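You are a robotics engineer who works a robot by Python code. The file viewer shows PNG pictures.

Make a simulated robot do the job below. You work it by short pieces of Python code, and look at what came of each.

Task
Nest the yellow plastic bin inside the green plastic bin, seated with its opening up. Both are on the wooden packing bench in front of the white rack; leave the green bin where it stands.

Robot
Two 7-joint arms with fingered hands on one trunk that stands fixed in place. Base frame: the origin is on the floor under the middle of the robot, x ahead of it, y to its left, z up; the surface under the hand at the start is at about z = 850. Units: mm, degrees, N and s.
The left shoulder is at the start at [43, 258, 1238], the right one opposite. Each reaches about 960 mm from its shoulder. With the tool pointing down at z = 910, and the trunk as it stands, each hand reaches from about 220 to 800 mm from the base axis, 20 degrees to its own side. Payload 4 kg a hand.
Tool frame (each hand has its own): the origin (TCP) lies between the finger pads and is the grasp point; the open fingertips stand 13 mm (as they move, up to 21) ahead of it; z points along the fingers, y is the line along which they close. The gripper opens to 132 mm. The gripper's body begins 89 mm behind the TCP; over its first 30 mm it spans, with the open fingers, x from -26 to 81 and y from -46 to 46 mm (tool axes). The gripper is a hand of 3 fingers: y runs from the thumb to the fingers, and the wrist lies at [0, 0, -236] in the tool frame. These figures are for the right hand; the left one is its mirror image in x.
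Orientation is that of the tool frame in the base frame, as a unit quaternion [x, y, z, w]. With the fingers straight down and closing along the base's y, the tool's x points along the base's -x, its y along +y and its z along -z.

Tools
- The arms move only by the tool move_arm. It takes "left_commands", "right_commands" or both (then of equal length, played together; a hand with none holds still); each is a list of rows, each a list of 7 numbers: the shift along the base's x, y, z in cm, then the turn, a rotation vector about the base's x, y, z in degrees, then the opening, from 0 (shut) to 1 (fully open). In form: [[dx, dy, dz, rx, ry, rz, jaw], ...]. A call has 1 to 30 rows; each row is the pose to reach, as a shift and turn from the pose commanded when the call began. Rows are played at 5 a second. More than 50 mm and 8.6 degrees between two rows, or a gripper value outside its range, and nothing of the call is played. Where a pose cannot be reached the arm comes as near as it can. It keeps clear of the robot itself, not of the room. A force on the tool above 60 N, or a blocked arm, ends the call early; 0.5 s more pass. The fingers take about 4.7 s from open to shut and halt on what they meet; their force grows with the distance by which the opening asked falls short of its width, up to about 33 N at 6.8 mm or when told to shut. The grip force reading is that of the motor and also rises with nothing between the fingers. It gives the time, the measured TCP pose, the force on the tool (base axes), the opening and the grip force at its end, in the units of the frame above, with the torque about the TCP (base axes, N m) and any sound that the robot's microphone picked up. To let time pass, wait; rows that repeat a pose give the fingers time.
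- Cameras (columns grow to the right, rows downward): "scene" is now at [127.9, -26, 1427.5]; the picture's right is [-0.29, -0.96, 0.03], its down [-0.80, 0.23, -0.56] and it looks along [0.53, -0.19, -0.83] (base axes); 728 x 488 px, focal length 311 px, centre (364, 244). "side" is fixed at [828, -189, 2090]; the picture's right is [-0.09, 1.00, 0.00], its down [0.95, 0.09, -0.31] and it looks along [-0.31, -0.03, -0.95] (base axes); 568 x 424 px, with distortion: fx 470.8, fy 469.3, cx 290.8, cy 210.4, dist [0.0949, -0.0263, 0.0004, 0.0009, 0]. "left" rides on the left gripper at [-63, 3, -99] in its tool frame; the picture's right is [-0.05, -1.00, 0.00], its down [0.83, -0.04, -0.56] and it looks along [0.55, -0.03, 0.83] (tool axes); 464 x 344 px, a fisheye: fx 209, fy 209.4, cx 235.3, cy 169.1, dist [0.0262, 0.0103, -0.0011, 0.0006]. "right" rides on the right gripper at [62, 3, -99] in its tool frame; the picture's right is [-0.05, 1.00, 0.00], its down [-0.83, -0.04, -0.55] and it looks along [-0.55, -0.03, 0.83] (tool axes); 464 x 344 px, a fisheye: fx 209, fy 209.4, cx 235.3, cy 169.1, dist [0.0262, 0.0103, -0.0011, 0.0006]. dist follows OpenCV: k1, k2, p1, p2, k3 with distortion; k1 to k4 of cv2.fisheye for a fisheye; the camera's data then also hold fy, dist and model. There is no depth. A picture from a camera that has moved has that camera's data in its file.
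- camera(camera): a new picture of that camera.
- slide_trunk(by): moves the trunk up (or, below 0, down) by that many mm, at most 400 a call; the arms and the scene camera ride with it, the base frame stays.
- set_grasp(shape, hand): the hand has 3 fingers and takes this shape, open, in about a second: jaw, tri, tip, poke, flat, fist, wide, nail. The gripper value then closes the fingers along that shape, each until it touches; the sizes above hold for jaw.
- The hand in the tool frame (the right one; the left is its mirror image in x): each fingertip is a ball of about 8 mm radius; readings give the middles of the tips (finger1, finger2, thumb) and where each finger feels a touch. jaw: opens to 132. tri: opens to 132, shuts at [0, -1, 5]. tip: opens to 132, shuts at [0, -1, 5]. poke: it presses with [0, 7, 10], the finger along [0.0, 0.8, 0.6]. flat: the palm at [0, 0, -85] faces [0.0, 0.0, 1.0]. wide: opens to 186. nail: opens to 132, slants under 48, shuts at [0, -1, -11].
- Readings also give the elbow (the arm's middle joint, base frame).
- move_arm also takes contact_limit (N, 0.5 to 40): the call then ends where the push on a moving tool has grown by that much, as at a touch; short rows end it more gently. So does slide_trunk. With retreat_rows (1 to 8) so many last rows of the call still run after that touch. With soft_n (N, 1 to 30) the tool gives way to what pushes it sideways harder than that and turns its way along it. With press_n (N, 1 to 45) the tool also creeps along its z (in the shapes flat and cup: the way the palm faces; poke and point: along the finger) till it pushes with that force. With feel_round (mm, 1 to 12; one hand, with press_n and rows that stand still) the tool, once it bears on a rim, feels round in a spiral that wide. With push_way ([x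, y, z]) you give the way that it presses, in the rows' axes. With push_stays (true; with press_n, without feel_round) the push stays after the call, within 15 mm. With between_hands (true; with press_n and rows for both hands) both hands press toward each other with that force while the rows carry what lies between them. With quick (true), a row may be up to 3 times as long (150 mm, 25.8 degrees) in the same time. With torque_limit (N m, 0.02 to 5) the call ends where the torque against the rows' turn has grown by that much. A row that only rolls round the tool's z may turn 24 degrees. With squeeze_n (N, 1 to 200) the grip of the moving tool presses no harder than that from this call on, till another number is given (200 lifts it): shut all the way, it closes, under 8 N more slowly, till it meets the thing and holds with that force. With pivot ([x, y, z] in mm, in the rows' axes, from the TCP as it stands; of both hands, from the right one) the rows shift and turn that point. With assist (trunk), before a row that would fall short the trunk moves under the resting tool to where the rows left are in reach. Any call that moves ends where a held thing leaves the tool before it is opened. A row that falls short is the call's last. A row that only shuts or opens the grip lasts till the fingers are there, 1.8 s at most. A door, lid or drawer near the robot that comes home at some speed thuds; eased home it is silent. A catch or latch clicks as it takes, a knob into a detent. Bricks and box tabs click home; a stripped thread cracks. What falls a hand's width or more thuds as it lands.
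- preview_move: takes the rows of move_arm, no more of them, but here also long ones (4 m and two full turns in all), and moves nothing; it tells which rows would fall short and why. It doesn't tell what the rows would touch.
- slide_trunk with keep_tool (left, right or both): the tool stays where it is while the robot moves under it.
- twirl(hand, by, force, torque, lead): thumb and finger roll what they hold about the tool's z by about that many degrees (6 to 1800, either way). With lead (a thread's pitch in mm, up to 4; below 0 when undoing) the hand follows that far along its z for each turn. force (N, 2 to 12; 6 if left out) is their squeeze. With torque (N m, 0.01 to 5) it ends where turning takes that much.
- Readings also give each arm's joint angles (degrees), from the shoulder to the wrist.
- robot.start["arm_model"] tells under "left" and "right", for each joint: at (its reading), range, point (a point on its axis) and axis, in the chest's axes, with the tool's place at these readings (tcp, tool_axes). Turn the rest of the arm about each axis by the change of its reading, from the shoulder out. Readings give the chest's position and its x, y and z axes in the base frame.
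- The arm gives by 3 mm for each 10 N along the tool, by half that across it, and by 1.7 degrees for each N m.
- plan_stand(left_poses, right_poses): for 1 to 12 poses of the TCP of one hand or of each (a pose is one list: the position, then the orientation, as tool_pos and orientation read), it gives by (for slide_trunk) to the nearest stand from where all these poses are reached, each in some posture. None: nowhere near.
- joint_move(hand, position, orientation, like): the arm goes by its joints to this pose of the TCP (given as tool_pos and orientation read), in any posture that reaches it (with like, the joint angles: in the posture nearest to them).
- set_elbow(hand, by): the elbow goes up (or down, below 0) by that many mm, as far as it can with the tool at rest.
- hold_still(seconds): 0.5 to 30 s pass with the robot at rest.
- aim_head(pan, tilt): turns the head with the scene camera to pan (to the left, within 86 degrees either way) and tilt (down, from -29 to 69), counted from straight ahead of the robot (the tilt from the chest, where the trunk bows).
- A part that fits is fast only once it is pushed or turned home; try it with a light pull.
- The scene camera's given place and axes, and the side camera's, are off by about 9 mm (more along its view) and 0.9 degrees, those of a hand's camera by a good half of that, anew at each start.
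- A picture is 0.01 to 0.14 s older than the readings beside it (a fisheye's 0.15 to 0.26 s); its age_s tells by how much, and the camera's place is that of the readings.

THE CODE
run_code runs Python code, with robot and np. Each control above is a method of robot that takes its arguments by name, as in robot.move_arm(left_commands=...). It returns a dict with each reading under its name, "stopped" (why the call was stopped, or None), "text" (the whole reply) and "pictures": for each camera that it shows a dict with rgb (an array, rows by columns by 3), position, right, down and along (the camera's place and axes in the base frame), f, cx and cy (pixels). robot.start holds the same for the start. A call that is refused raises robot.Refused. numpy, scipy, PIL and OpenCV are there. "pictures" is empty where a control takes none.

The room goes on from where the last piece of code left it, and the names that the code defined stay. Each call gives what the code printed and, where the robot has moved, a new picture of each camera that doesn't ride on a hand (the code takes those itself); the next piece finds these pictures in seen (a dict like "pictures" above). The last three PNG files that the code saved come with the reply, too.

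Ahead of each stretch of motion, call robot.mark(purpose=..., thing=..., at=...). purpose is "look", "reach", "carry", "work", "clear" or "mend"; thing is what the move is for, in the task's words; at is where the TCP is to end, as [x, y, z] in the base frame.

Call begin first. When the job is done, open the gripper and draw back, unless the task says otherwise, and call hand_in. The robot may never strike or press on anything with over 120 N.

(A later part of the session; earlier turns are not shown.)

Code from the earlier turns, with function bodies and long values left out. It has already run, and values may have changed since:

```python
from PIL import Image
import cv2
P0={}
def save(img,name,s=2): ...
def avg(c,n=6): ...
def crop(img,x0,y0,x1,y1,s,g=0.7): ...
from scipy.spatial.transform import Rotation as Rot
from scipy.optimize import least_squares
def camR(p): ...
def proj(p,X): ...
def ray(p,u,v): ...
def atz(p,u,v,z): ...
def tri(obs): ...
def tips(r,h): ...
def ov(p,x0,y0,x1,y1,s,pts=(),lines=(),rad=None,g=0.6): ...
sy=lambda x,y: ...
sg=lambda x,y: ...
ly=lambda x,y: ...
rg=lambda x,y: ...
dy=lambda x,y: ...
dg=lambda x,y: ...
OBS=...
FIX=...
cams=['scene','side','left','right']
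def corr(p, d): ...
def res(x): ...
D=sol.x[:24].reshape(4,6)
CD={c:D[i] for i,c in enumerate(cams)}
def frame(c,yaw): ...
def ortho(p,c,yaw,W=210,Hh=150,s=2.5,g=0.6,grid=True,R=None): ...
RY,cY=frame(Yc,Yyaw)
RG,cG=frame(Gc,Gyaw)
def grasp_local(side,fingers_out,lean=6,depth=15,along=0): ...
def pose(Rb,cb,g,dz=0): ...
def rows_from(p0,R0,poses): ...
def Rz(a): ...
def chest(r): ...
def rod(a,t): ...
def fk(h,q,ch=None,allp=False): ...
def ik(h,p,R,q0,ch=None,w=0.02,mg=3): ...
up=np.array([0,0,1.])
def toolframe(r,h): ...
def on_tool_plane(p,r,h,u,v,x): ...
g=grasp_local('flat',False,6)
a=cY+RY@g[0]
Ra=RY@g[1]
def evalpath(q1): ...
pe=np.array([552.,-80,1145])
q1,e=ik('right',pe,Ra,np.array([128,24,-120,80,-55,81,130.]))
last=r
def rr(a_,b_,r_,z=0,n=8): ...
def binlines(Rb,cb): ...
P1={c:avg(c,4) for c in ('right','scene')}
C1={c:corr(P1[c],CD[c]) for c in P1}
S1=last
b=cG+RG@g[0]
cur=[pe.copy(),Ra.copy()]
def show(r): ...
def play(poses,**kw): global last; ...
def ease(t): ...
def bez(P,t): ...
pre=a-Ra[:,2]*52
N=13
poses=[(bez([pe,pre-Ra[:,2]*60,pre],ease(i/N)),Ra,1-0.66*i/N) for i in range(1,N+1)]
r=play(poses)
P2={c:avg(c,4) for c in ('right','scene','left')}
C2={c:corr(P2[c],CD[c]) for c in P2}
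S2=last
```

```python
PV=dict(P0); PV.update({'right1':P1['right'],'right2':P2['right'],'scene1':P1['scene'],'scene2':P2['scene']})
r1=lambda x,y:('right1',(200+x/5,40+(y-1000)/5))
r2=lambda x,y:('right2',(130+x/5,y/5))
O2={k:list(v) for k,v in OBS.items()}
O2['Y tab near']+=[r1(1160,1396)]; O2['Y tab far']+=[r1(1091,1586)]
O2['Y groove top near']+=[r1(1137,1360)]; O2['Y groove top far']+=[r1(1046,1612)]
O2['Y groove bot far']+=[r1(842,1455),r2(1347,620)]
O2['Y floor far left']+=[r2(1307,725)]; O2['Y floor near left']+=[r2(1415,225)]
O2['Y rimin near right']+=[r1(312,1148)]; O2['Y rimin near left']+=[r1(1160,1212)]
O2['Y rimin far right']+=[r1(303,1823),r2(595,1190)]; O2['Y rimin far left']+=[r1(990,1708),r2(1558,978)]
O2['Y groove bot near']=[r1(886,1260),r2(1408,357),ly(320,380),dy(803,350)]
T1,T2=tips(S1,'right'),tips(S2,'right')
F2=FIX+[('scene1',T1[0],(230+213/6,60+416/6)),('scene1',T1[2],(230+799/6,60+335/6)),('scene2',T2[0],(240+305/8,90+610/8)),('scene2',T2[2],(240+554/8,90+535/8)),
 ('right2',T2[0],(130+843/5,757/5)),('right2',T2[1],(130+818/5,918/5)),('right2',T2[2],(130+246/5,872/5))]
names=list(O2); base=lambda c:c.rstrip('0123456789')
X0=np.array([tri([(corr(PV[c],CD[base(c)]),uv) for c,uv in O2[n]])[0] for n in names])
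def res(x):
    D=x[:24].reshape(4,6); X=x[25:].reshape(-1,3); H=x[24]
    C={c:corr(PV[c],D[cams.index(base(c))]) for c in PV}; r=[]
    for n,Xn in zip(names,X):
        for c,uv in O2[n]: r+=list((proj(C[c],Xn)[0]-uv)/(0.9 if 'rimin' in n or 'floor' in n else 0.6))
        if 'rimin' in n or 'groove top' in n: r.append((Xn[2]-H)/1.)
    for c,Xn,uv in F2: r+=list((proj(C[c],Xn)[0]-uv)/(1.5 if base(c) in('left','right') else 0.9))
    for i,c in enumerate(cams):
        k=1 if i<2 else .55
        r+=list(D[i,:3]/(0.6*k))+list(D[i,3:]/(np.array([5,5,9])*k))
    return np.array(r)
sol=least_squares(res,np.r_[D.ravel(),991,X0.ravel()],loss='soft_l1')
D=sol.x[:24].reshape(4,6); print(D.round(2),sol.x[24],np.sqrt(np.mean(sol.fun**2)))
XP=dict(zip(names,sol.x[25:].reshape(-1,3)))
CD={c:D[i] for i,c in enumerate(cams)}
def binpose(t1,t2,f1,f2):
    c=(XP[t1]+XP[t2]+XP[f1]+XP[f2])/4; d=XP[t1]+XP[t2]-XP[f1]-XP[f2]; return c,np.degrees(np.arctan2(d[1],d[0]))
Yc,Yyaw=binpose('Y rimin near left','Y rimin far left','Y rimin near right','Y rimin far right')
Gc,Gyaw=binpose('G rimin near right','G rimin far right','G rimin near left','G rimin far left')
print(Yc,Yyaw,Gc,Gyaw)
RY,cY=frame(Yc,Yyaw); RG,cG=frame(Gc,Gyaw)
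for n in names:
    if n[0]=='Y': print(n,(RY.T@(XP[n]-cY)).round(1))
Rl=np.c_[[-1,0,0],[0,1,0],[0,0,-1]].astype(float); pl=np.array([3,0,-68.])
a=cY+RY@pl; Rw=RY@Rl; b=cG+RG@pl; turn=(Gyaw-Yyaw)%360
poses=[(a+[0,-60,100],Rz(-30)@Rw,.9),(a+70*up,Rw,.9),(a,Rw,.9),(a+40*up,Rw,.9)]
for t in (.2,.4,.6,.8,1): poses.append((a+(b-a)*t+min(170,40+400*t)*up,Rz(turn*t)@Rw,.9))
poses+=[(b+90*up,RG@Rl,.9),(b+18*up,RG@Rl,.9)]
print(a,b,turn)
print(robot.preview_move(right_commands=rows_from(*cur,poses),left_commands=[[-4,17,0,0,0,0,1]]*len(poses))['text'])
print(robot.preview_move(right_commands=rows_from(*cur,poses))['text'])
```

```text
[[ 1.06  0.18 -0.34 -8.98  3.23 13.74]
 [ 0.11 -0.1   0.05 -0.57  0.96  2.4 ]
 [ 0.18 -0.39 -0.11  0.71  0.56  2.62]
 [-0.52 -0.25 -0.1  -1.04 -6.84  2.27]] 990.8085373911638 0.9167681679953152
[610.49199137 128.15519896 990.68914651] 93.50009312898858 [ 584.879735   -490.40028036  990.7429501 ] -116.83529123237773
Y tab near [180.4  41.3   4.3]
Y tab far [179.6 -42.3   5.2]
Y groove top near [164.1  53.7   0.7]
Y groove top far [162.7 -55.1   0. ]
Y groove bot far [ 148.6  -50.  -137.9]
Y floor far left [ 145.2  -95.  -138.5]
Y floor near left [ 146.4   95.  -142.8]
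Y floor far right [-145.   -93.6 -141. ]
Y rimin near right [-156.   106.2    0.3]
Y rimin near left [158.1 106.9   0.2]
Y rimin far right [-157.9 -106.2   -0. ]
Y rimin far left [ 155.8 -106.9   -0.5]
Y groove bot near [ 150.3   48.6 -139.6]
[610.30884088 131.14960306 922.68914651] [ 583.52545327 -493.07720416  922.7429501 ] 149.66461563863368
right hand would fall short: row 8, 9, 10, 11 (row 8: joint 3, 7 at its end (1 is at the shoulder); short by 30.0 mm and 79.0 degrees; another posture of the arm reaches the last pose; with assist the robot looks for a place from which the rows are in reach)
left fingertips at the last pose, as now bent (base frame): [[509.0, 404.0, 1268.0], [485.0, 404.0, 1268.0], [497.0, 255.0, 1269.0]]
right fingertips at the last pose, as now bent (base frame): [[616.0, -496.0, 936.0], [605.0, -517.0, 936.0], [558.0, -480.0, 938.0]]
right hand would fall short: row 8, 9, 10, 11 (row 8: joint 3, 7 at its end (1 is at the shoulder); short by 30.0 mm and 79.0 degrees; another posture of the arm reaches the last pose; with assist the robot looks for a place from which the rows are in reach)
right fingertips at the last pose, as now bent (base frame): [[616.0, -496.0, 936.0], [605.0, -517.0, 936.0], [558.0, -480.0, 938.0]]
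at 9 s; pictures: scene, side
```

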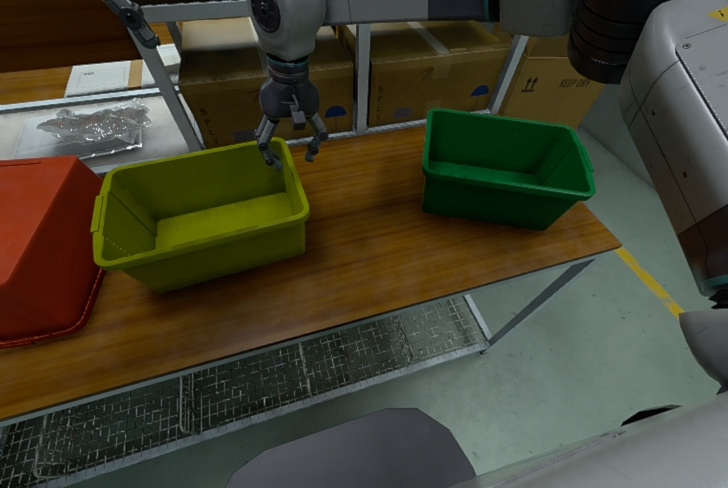

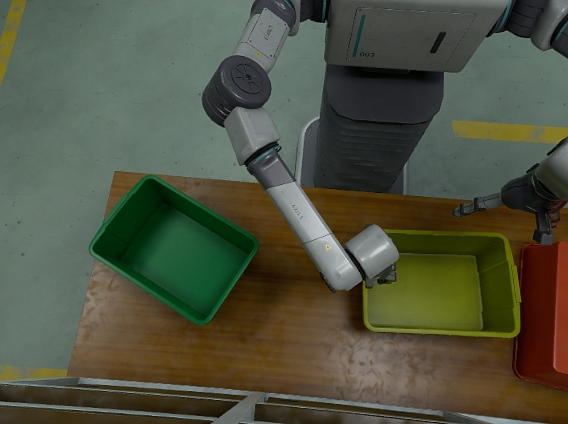

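```python
def unwrap(rows):
    prev=np.zeros(3); out=[]
    for r_ in rows:
        v=np.array(r_[3:6]); n=np.linalg.norm(v)
        if n>1e-6:
            w=v-v/n*360
            if np.linalg.norm(w-prev)<np.linalg.norm(v-prev): v=w
        prev=v; out.append(r_[:3]+[float(t) for t in v]+r_[6:])
    return out
print(robot.preview_move(right_commands=unwrap(rows_from(*cur,poses)),left_commands=[[-4,17,0,0,0,0,1]]*len(poses))['text'])
print(robot.preview_move(right_commands=unwrap(rows_from(*cur,poses)))['text'])
q=np.array(last['right_joint angles'])
for p,R,_ in poses:
    q,e=ik('right',p,R,q); pts=fk('right',q,allp=True)[2]; print(q.round(),round(e,1),pts[3].round(),pts[5].round())
```

```text
every row is in reach
left fingertips at the last pose, as now bent (base frame): [[509.0, 404.0, 1268.0], [485.0, 404.0, 1268.0], [497.0, 255.0, 1269.0]]
right fingertips at the last pose, as now bent (base frame): [[616.0, -496.0, 936.0], [605.0, -517.0, 936.0], [558.0, -480.0, 938.0]]
every row is in reach
right fingertips at the last pose, as now bent (base frame): [[616.0, -496.0, 936.0], [605.0, -517.0, 936.0], [558.0, -480.0, 938.0]]
[ 110.   -3. -117.   48.  -60.   80.   71.] 0.0 [ 375. -216. 1308.] [ 610.   71. 1259.]
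[ 104.  -14. -117.   33.  -61.   81.   40.] 0.0 [ 365. -149. 1269.] [ 610.  131. 1229.]
[  97.  -15. -120.   30.  -62.   77.   39.] 0.0 [ 364. -142. 1231.] [ 610.  131. 1159.]
[ 101.  -14. -118.   33.  -62.   79.   39.] 0.0 [ 366. -147. 1254.] [ 610.  131. 1199.]
[ 112.    9. -114.   60.  -65.   81.   12.] 0.0 [ 373. -284. 1323.] [ 605.    6. 1279.]
[ 117.   27. -111.   72.  -68.   86.  -23.] 0.0 [ 341. -388. 1344.] [ 600. -119. 1329.]
[ 119.   43. -112.   78.  -73.   88.  -62.] 0.0 [ 295. -469. 1331.] [ 594. -243. 1329.]
[ 120.   55. -112.   76.  -76.   91. -104.] 0.0 [ 248. -521. 1314.] [ 589. -368. 1329.]
[ 120.   63. -113.   68.  -80.   93. -150.] 0.0 [ 214. -547. 1301.] [ 583. -493. 1329.]
[ 113.   64. -115.   70.  -80.   85. -150.] 0.0 [ 215. -551. 1278.] [ 583. -493. 1249.]
[ 107.   63. -116.   69.  -79.   77. -150.] 0.0 [ 222. -548. 1258.] [ 583. -493. 1177.]
at 9 s; pictures: scene, side
```

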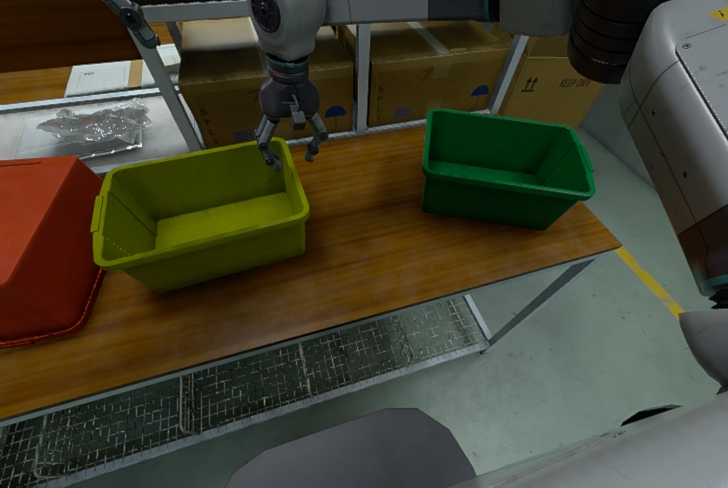

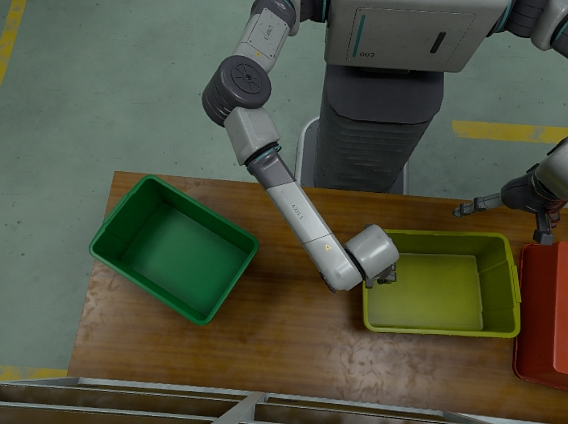

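```python
robot.mark(purpose='reach',thing='yellow plastic bin',at=[float(v) for v in a.round()])
N=19; s0,Rs=cur[0].copy(),cur[1].copy()
rv=Rot.from_matrix(Rw@Rs.T).as_rotvec()
def trap(t,f=0.2):
    t=min(max(t,0),1); v=1/(1-f)
    return v*t*t/(2*f) if t<f else (1-v*(1-t)**2/(2*f) if t>1-f else v*(t-f/2))
poses=[];L=[]
for i in range(1,N+1):
    t=i/N
    p=bez([s0,[612,100,1030],[a[0],a[1],1030],[a[0],a[1],1010],a],ease(t))
    R=Rot.from_rotvec(rv*trap(i/14)).as_matrix()@Rs
    j=1-0.16*min(1,i/7); poses.append((p,R,j))
    k=ease(min(1,i/10)); L.append([-4*k,17*k,0,0,0,0,1])
    w=(186*j+17)/2; tp=(p+np.array([[12,w,0],[-12,w,0],[0,-w,0]])@R.T-cY)@RY
    inside=(abs(tp[:,0])<140)&(abs(tp[:,1])<110.5+0.105*tp[:,2]-14); assert np.all(inside|(tp[:,2]>22)),(i,tp)
rows=rows_from(*cur,poses)
pv=robot.preview_move(right_commands=rows,left_commands=L)['text']; print(pv)
assert pv.startswith('every row')
r=robot.set_grasp(shape='wide',hand='right'); show(r)
r=play(poses,left_commands=L); print(r['left_tool_pos'])
P3={c:avg(c,3) for c in ('right','left')}; C3={c:corr(P3[c],CD[c]) for c in P3}; S3=last
Image.fromarray(ov(C3['right'],0,0,464,344,3,tips(last,'right'),binlines(RY,cY)+[rr(146,96,6,-139)@RY.T+cY],rad=8)).save('a.png')
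Image.fromarray(ov(C3['left'],200,0,464,200,5)).save('b.png')
```

```text
every row is in reach
left fingertips at the last pose, as now bent (base frame): [[509.0, 404.0, 1268.0], [485.0, 404.0, 1268.0], [497.0, 255.0, 1269.0]]
right fingertips at the last pose, as now bent (base frame): [[581.0, 117.0, 918.0], [580.0, 141.0, 918.0], [639.0, 133.0, 920.0]]
{'stopped': None, 'time': 10.4, 'right_tool_pos': [619.3, -41.9, 1027.2], 'right_orientation': [-0.033, 0.998, 0.053, -0.002], 'right_wrist_force': [0.1, 0.3, -0.3], 'right_moment': [0.01, -0.01, 0.02], 'right_opening': 156.0, 'right_grasp_force': 0.0, 'right_shape': 'wide', 'right_fingertips': [[11.7, 101.4, -11.1], [-12.4, 101.1, -12.1], [-0.3, -98.8, -11.6]], 'right_joint angles': [115.0, 17.2, -120.9, 66.3, -57.3, 72.4, 125.5], 'right_elbow': [360.8, -331.1, 1335.4], 'chest position': [7.4, 1.0, 1242.6]}
{'stopped': None, 'time': 15.3, 'right_tool_pos': [611.4, 131.3, 921.4], 'right_orientation': [0.728, -0.686, -0.001, 0.001], 'right_wrist_force': [0.0, 0.2, 0.5], 'right_moment': [0.02, 0.0, 0.0], 'right_opening': 155.7, 'right_grasp_force': 0.0, 'right_shape': 'wide', 'right_fingertips': [[12.0, 85.4, -2.7], [-12.2, 86.2, -2.0], [-0.3, -87.7, -2.4]], 'right_joint angles': [97.5, -14.0, -117.7, 32.8, -64.7, 76.7, 39.9], 'right_elbow': [365.0, -150.6, 1234.8], 'chest position': [7.9, 2.1, 1242.0]}
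["left joints allow a turn about the tool's z of: [110.0, -240.0]", "right joints allow a turn about the tool's z of: [130.0, -210.0]"]
[496.2, 330.9, 1272.6]
at 15 s; pictures: scene, side, a.png, b.png
```

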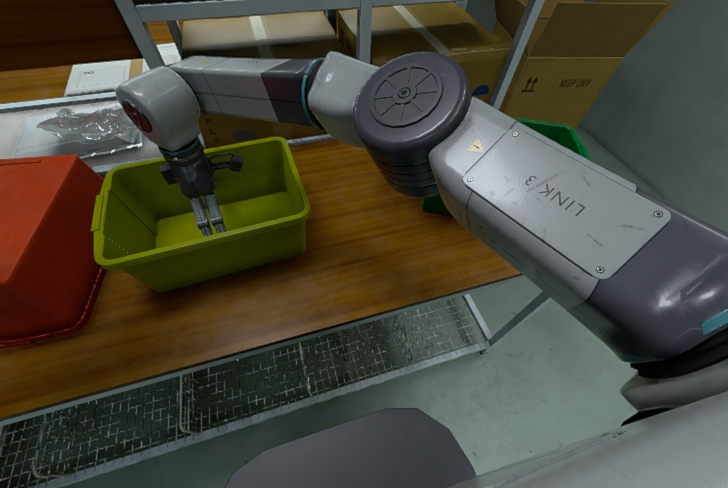

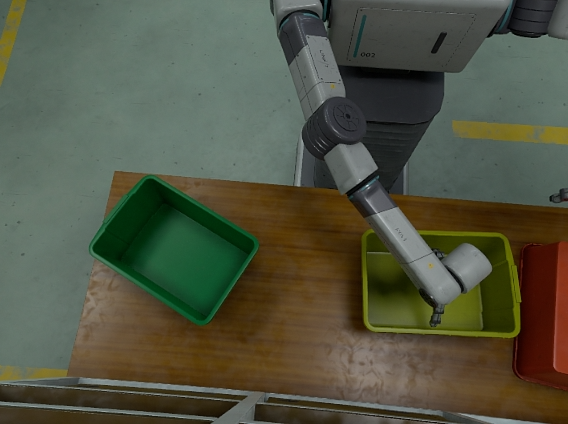

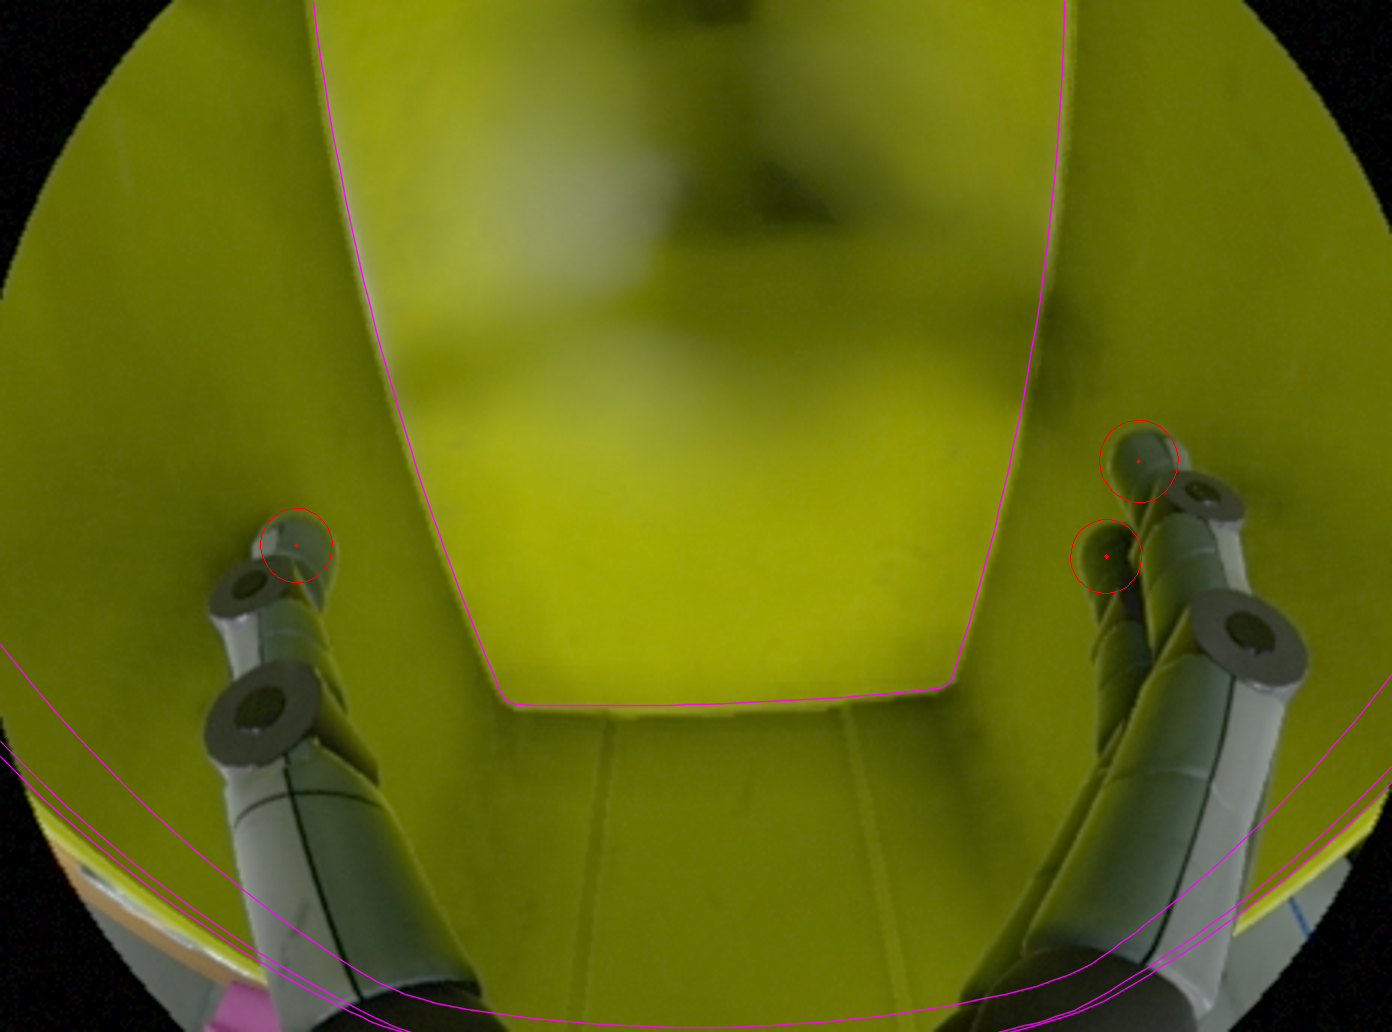

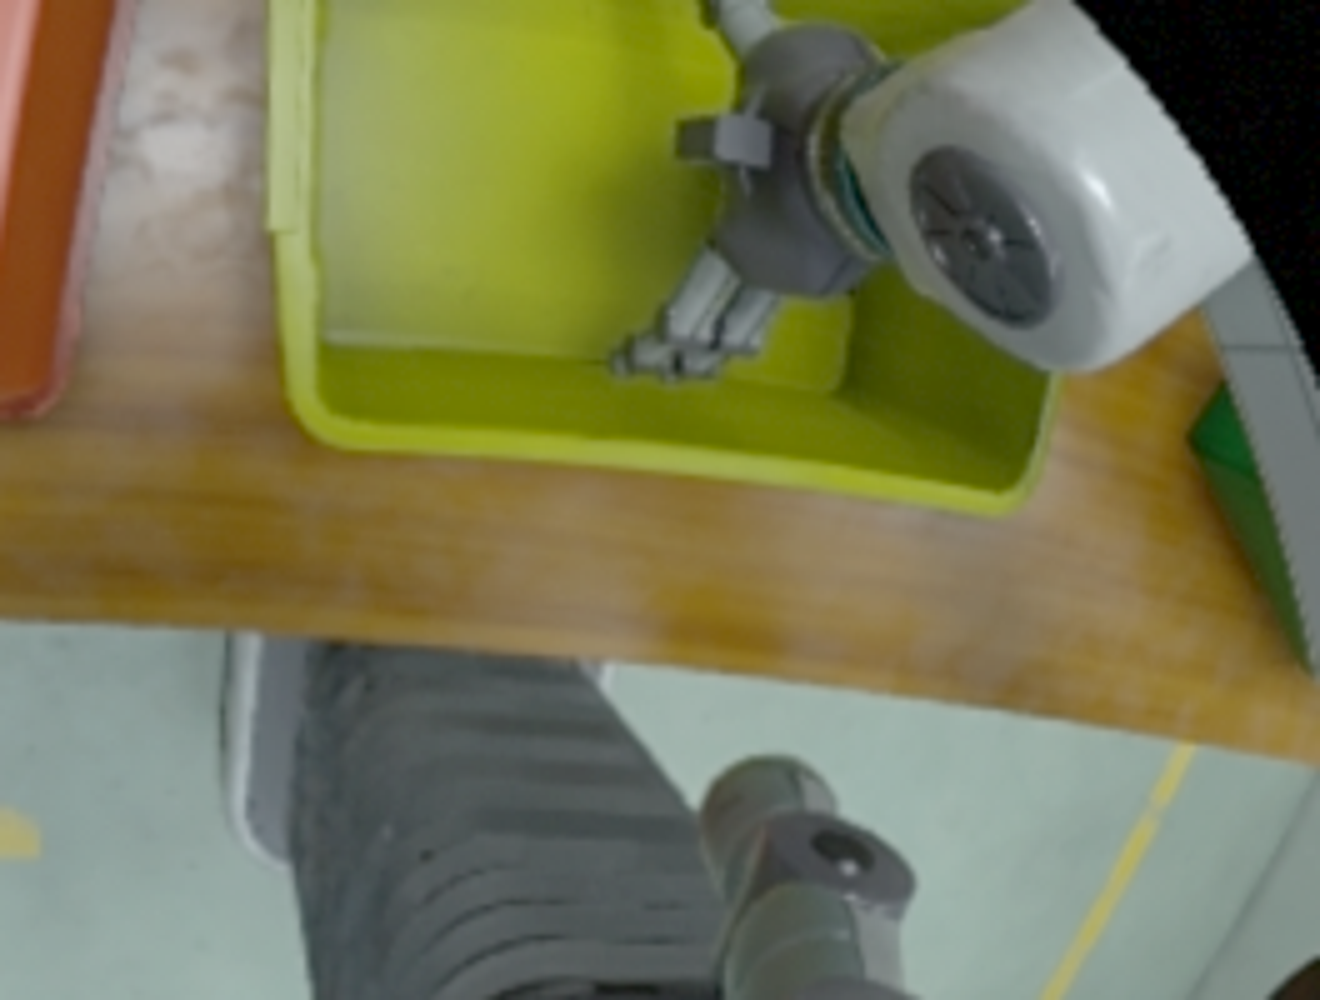

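```python
J=0.98
r=play([(a,Rw,J)])
print(r['text'])
P4=avg('right',3); C4=corr(P4,CD['right']); S4=last
Image.fromarray(ov(C4,0,0,464,344,3,tips(last,'right'),binlines(RY,cY)+[rr(146,96,6,-139)@RY.T+cY],rad=8)).save('a.png')
```

```text
{'stopped': None, 'time': 16.6, 'right_tool_pos': [611.6, 131.4, 921.5], 'right_orientation': [0.728, -0.686, -0.001, 0.0], 'right_wrist_force': [0.9, 0.4, 1.0], 'right_mean force': [0.4, 0.22, 0.29], 'right_moment': [0.01, -0.06, -0.02], 'right_opening': 178.9, 'right_grasp_force': 0.0, 'right_shape': 'wide', 'right_fingertips': [[11.9, 94.4, -5.5], [-12.3, 93.7, -6.1], [-0.2, -93.3, -9.3]], 'right_touch': [[12.5, 102.7, -3.0], [-10.2, 103.6, -3.0], [1.3, -100.3, -3.4]], 'right_joint angles': [97.6, -14.0, -117.7, 32.8, -64.8, 76.6, 40.0], 'right_elbow': [365.0, -150.6, 1234.8], 'chest position': [7.9, 2.1, 1242.0]}
["right joints allow a turn about the tool's z of: [130.0, -210.0]"]
time: 16.6
left_tool_pos: [496.3, 330.9, 1272.5]
left_orientation: [-0.001, 1.0, 0.0, -0.002]
left_wrist_force: [-0.2, -0.4, 0.5]
left_mean force: [0.05, -0.17, -0.17]
left_moment: [-0.02, -0.06, 0.0]
left_opening: 131.9
left_grasp_force: 0.0
left_shape: jaw
left_fingertips: [[-12.2, 74.4, 5.4], [11.9, 73.9, 5.8], [0.0, -75.1, 4.6]]
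left_joint angles: [133.7, 57.1, -101.5, 85.1, -70.9, 112.2, -60.3]
left_elbow: [208.6, 529.0, 1363.0]
right_tool_pos: [611.6, 131.4, 921.5]
right_orientation: [0.728, -0.686, -0.001, 0.0]
right_wrist_force: [0.9, 0.4, 1.0]
right_mean force: [0.4, 0.22, 0.29]
right_moment: [0.01, -0.06, -0.02]
right_opening: 178.9
right_grasp_force: 0.0
right_shape: wide
right_fingertips: [[11.9, 94.4, -5.5], [-12.3, 93.7, -6.1], [-0.2, -93.3, -9.3]]
right_touch: [[12.5, 102.7, -3.0], [-10.2, 103.6, -3.0], [1.3, -100.3, -3.4]]
right_joint angles: [97.6, -14.0, -117.7, 32.8, -64.8, 76.6, 40.0]
right_elbow: [365.0, -150.6, 1234.8]
right joints allow a turn about the tool's z of: [130.0, -210.0]
trunk travel left (down, up): [-268.0, 194.0]
chest position: [7.9, 2.1, 1242.0]
chest axes: [[0.9948, -0.0002, -0.1017], [0.0, 1.0, -0.0021], [0.1017, 0.0021, 0.9948]]
head pan, tilt: [-17.2, 50.3]
at 17 s; pictures: scene, side, a.png
```

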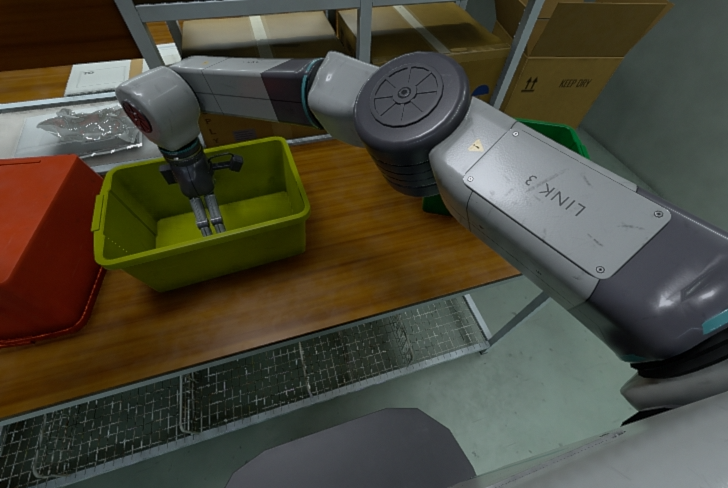

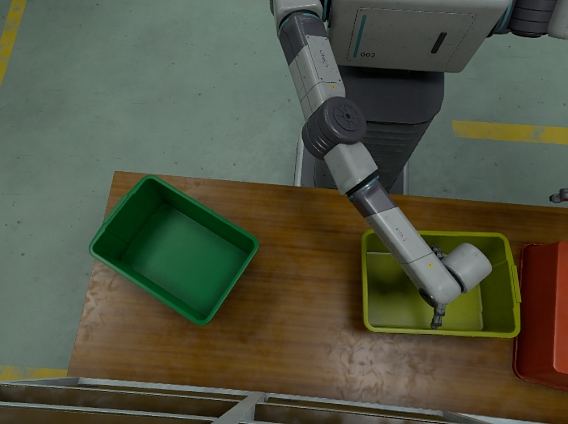

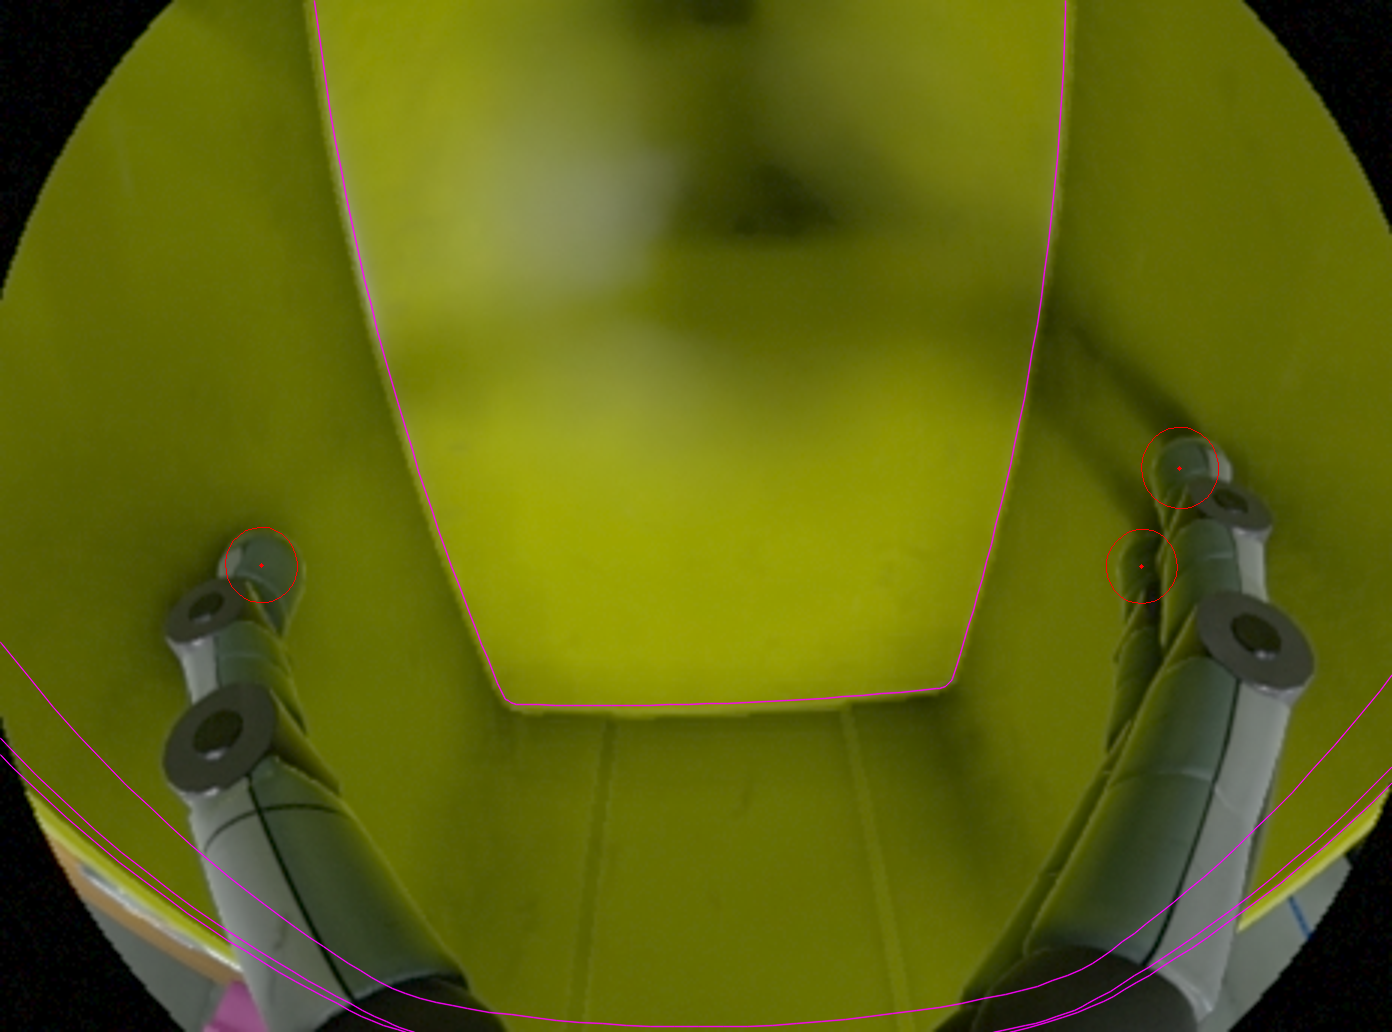

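```python
seat=b+18*up
robot.mark(purpose='carry',thing='yellow plastic bin',at=[float(v) for v in seat.round()])
r=play([(a+h*up,Rw,J) for h in (4,14,28,38,42)])
P5={c:avg(c,3) for c in ('right','scene','side')}; C5={c:corr(P5[c],CD[c]) for c in P5}; S5=last
tp4,tR4=toolframe(S4,'right')
Rb_t=tR4.T@RY; cb_t=tR4.T@(cY-tp4)
def held(r):
    tp,tR=toolframe(r,'right'); return tR@Rb_t,tp+tR@cb_t
Rh,ch=held(last)
Image.fromarray(ov(C5['right'],0,0,464,344,3,tips(last,'right'),binlines(Rh,ch)+[rr(146,96,6,-139)@Rh.T+ch],rad=8)).save('a.png')
Image.fromarray(ov(C5['scene'],50,100,330,300,5,lines=binlines(Rh,ch)+[rr(150,100,8,-141)@Rh.T+ch])).save('b.png')
```

```text
{'stopped': None, 'time': 18.1, 'right_tool_pos': [609.8, 131.3, 962.7], 'right_orientation': [0.728, -0.686, -0.002, 0.001], 'right_wrist_force': [0.5, 0.2, -1.7], 'right_moment': [0.0, -0.03, 0.04], 'right_opening': 182.9, 'right_grasp_force': 0.0, 'right_shape': 'wide', 'right_fingertips': [[11.3, 97.4, -6.3], [-12.0, 96.6, -6.9], [0.6, -90.0, -8.3]], 'right_touch': [[11.4, 105.9, -5.1], [-12.6, 106.2, -4.9], [-0.3, -99.3, -7.4]], 'right_joint angles': [101.4, -12.8, -115.9, 35.3, -64.1, 79.4, 40.9], 'right_elbow': [369.0, -157.0, 1255.9], 'chest position': [8.2, 2.2, 1242.0]}
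["right joints allow a turn about the tool's z of: [130.0, -210.0]"]
at 18 s; pictures: scene, side, a.png, b.png
```

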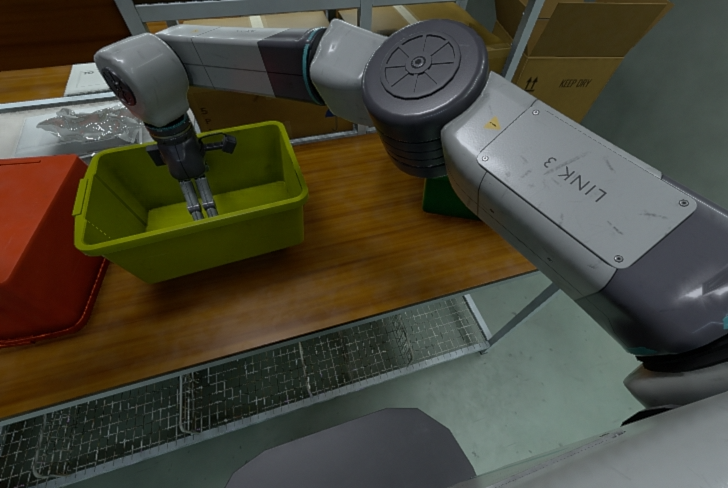

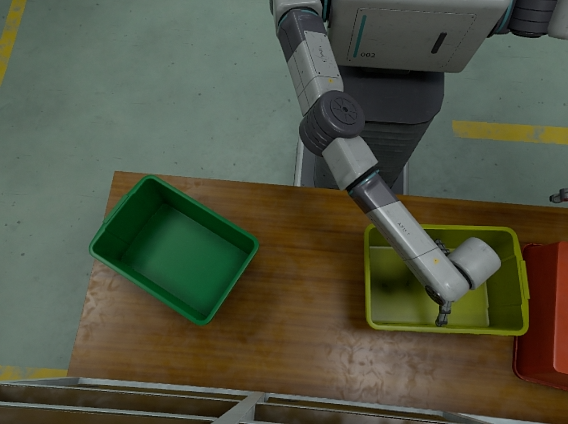

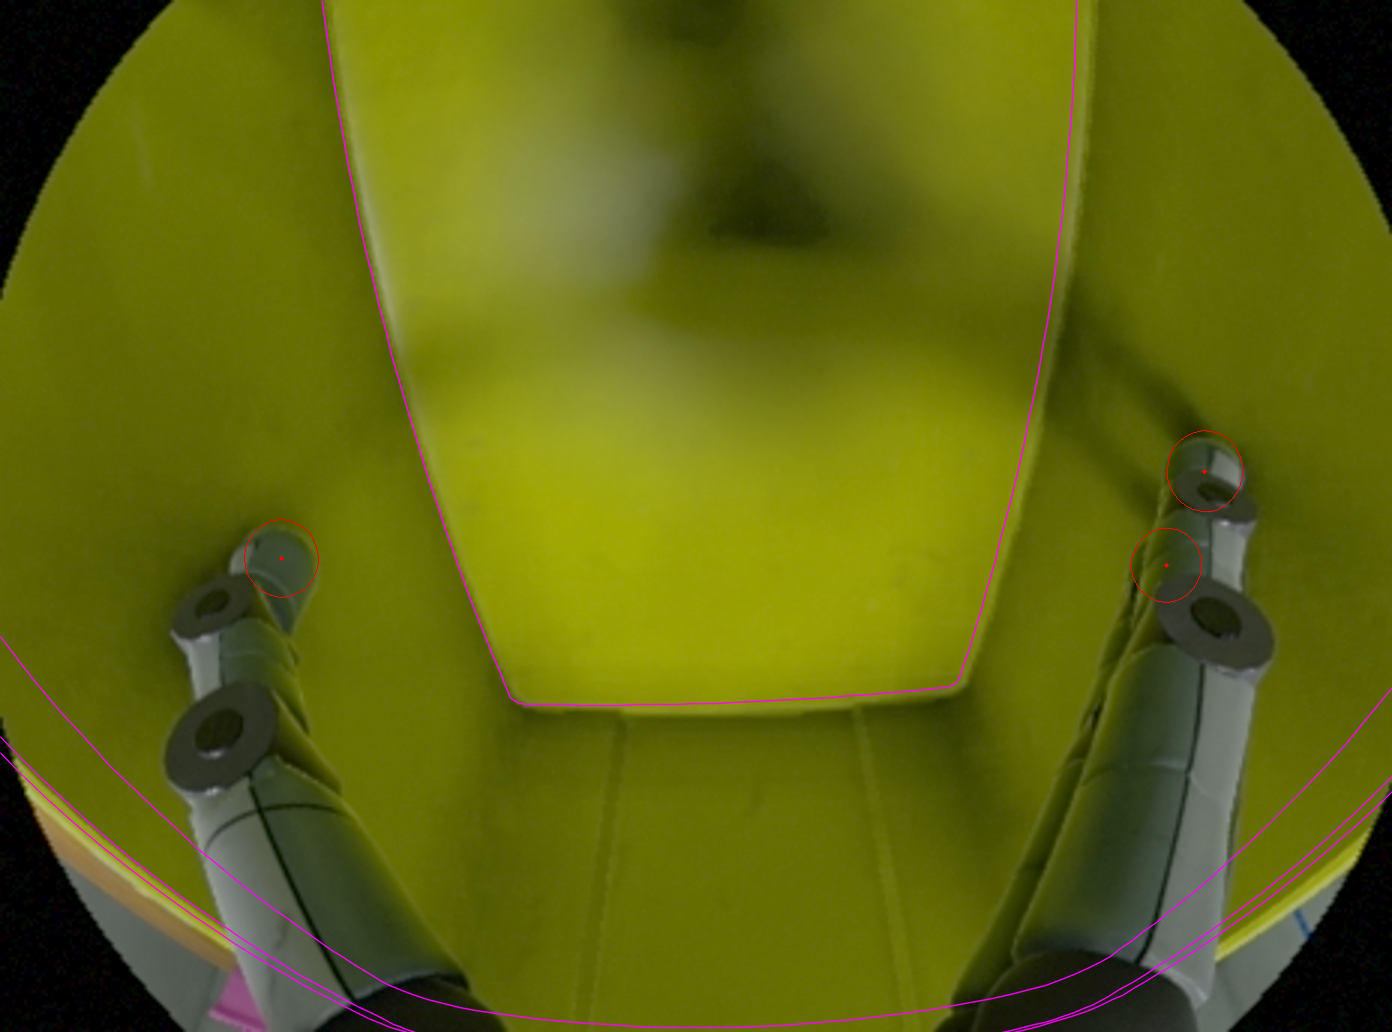

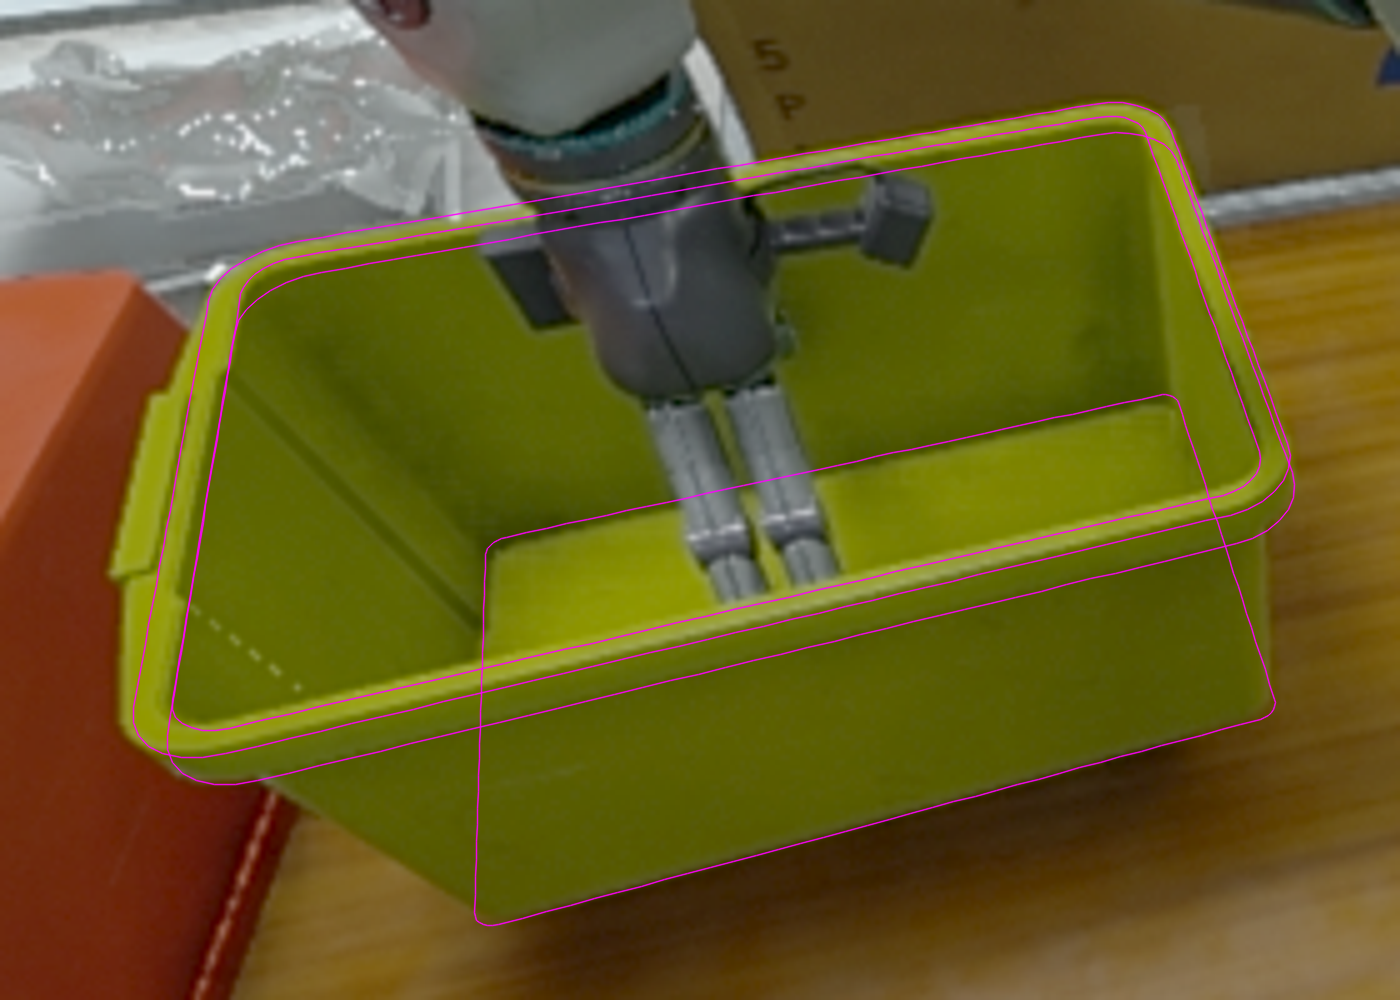

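```python
r=robot.camera(camera='right'); print({k:v for k,v in r.items() if k.startswith('right_') or k=='time'})
P6=avg('right',3)
def flow(A,B,boxes):
    g=lambda x:cv2.cvtColor(x,cv2.COLOR_RGB2GRAY).astype(np.float32)
    for (x0,y0,x1,y1) in boxes:
        w=cv2.createHanningWindow((x1-x0,y1-y0),cv2.CV_32F)
        M=np.eye(2,3,dtype=np.float32)
        try: _,M=cv2.findTransformECC(g(A)[y0:y1,x0:x1],g(B)[y0:y1,x0:x1],M,cv2.MOTION_TRANSLATION); print(M[:,2].round(2),end=' ')
        except Exception as e: print('x',end=' ')
    print()
BX=[(150,210,220,270),(275,205,345,270),(385,140,440,230)]
flow(P4['rgb'],P5['right']['rgb'],BX); flow(P5['right']['rgb'],P6['rgb'],BX)
# carry: bin centre sits about 2.5 mm to the finger side of the TCP
pl2=np.array([3,-3.,-68.]); b=cG+RG@pl2; Rg=RG@Rl
s0=cur[0].copy(); top=b+166*up
N=28; poses=[]
bot=rr(152,102,8,-143); rim=rr(182,121,20,0)
for i in range(1,N+1):
    t=trap(i/N,0.25)
    p=bez([s0,s0+[-5,-60,125],top+[5,260,22],top],t); R=Rz(turn*trap(i/N,0.22))@Rw
    poses.append((p,R,J))
    Rh=R@Rb_t; ch=p+R@cb_t; B=bot@Rh.T+ch; Q=rim@Rh.T+ch; Bg=(B-cG)@RG
    dist=np.hypot(np.maximum(abs(Bg[:,0])-171,0),np.maximum(abs(Bg[:,1])-120,0)).min()
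    if i%2==0: print(i,p.round(),'bottom z',B[:,2].min().round(),'to green',dist.round(),'x',Q[:,0].min().round(),Q[:,0].max().round(),'ymax',Q[:,1].max().round())
print(robot.preview_move(right_commands=rows_from(*cur,poses))['text'])
print('red rim',atz(C5['side'],521,250,860),atz(C5['side'],513,368,860))
```

```text
{}
[ 4.28 -0.8 ] [4.39 0.54] [-7.47 -3.71] 
[ 0.03 -0.01] [ 0.02 -0.02] [-0.  0.] 
2 [610. 129. 970.] bottom z 896.0 to green 249.0 x 472.0 746.0 ymax 317.0
4 [609. 119. 984.] bottom z 910.0 to green 231.0 x 455.0 762.0 ymax 316.0
6 [ 608.   99. 1006.] bottom z 932.0 to green 203.0 x 430.0 785.0 ymax 304.0
8 [ 605.   62. 1031.] bottom z 957.0 to green 174.0 x 408.0 805.0 ymax 269.0
10 [ 602.   14. 1053.] bottom z 979.0 to green 155.0 x 394.0 813.0 ymax 212.0
12 [ 599.  -42. 1069.] bottom z 995.0 to green 134.0 x 392.0 811.0 ymax 136.0
14 [ 596. -105. 1082.] bottom z 1008.0 to green 80.0 x 399.0 797.0 ymax 44.0
16 [ 592. -174. 1090.] bottom z 1016.0 to green 6.0 x 410.0 781.0 ymax -48.0
18 [ 589. -246. 1095.] bottom z 1021.0 to green 0.0 x 389.0 796.0 ymax -86.0
20 [ 586. -321. 1096.] bottom z 1022.0 to green 0.0 x 378.0 800.0 ymax -133.0
22 [ 583. -395. 1095.] bottom z 1021.0 to green 0.0 x 379.0 794.0 ymax -189.0
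24 [ 582. -449. 1092.] bottom z 1018.0 to green 0.0 x 388.0 781.0 ymax -237.0
26 [ 581. -481. 1090.] bottom z 1015.0 to green 0.0 x 397.0 771.0 ymax -268.0
28 [ 581. -492. 1089.] bottom z 1015.0 to green 0.0 x 400.0 767.0 ymax -279.0
every row is in reach
right fingertips at the last pose, as now bent (base frame): [[672.0, -524.0, 1096.0], [661.0, -546.0, 1096.0], [500.0, -451.0, 1098.0]]
red rim [482.6476376 380.5015839 860.       ] [778.76308037 340.45309835 860.        ]
at 18 s; pictures: scene, side
```

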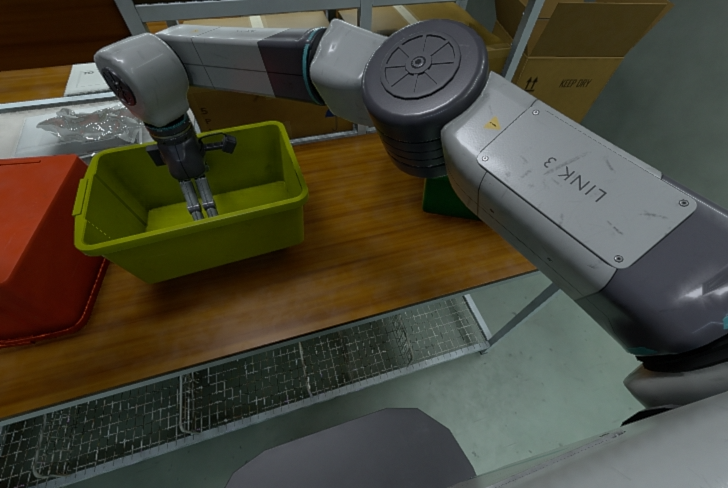

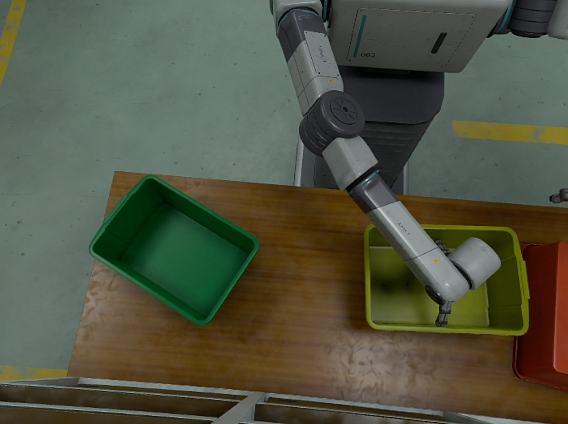

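```python
poses=[(p+up*8*np.sin(np.pi*(i+1)/N)**2,R,j) for i,(p,R,j) in enumerate(poses)]
r=play(poses)
P7={c:avg(c,3) for c in ('right','scene','side')}; C7={c:corr(P7[c],CD[c]) for c in P7}; S7=last
flow(P5['right']['rgb'],P7['right']['rgb'],BX)
Rh,ch=held(last)
print('held in green frame',(RG.T@(ch-cG)).round(1),np.degrees(Rot.from_matrix(RG.T@Rh).as_rotvec()).round(2))
cI=cG+up*(ch[2]-cG[2])
LI=binlines(RG,cI)+[rr(150,100,8,-141)@RG.T+cI]+binlines(RG,cG)[:2]
Image.fromarray(ov(C7['scene'],400,20,680,250,5,lines=LI)).save('a.png')
Image.fromarray(ov(C7['side'],40,130,290,340,5,lines=LI)).save('b.png')
```

```text
{'stopped': None, 'time': 24.3, 'right_tool_pos': [579.4, -493.8, 1088.4], 'right_orientation': [0.852, 0.523, -0.003, 0.0], 'right_wrist_force': [0.0, 0.8, -2.9], 'right_moment': [0.01, -0.01, -0.01], 'right_opening': 182.9, 'right_grasp_force': 0.1, 'right_shape': 'wide', 'right_fingertips': [[12.5, 93.1, -3.5], [-11.8, 92.4, -4.4], [-0.1, -94.5, -10.6]], 'right_touch': [[11.1, 101.6, -2.1], [-12.4, 101.9, -1.9], [0.1, -101.6, -11.0]], 'right_joint angles': [118.8, 64.1, -110.7, 69.3, -81.0, 94.0, -149.3], 'right_elbow': [208.0, -547.0, 1297.8], 'chest position': [6.7, -0.1, 1241.0]}
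["right joints allow a turn about the tool's z of: [320.0, -20.0]"]
[-11.64 -10.41] x [-6.82 -2.2 ] 
held in green frame [  2.1  -1.7 166.8] [-0.26 -0.21  0.02]
at 24 s; pictures: scene, side, a.png, b.png
```

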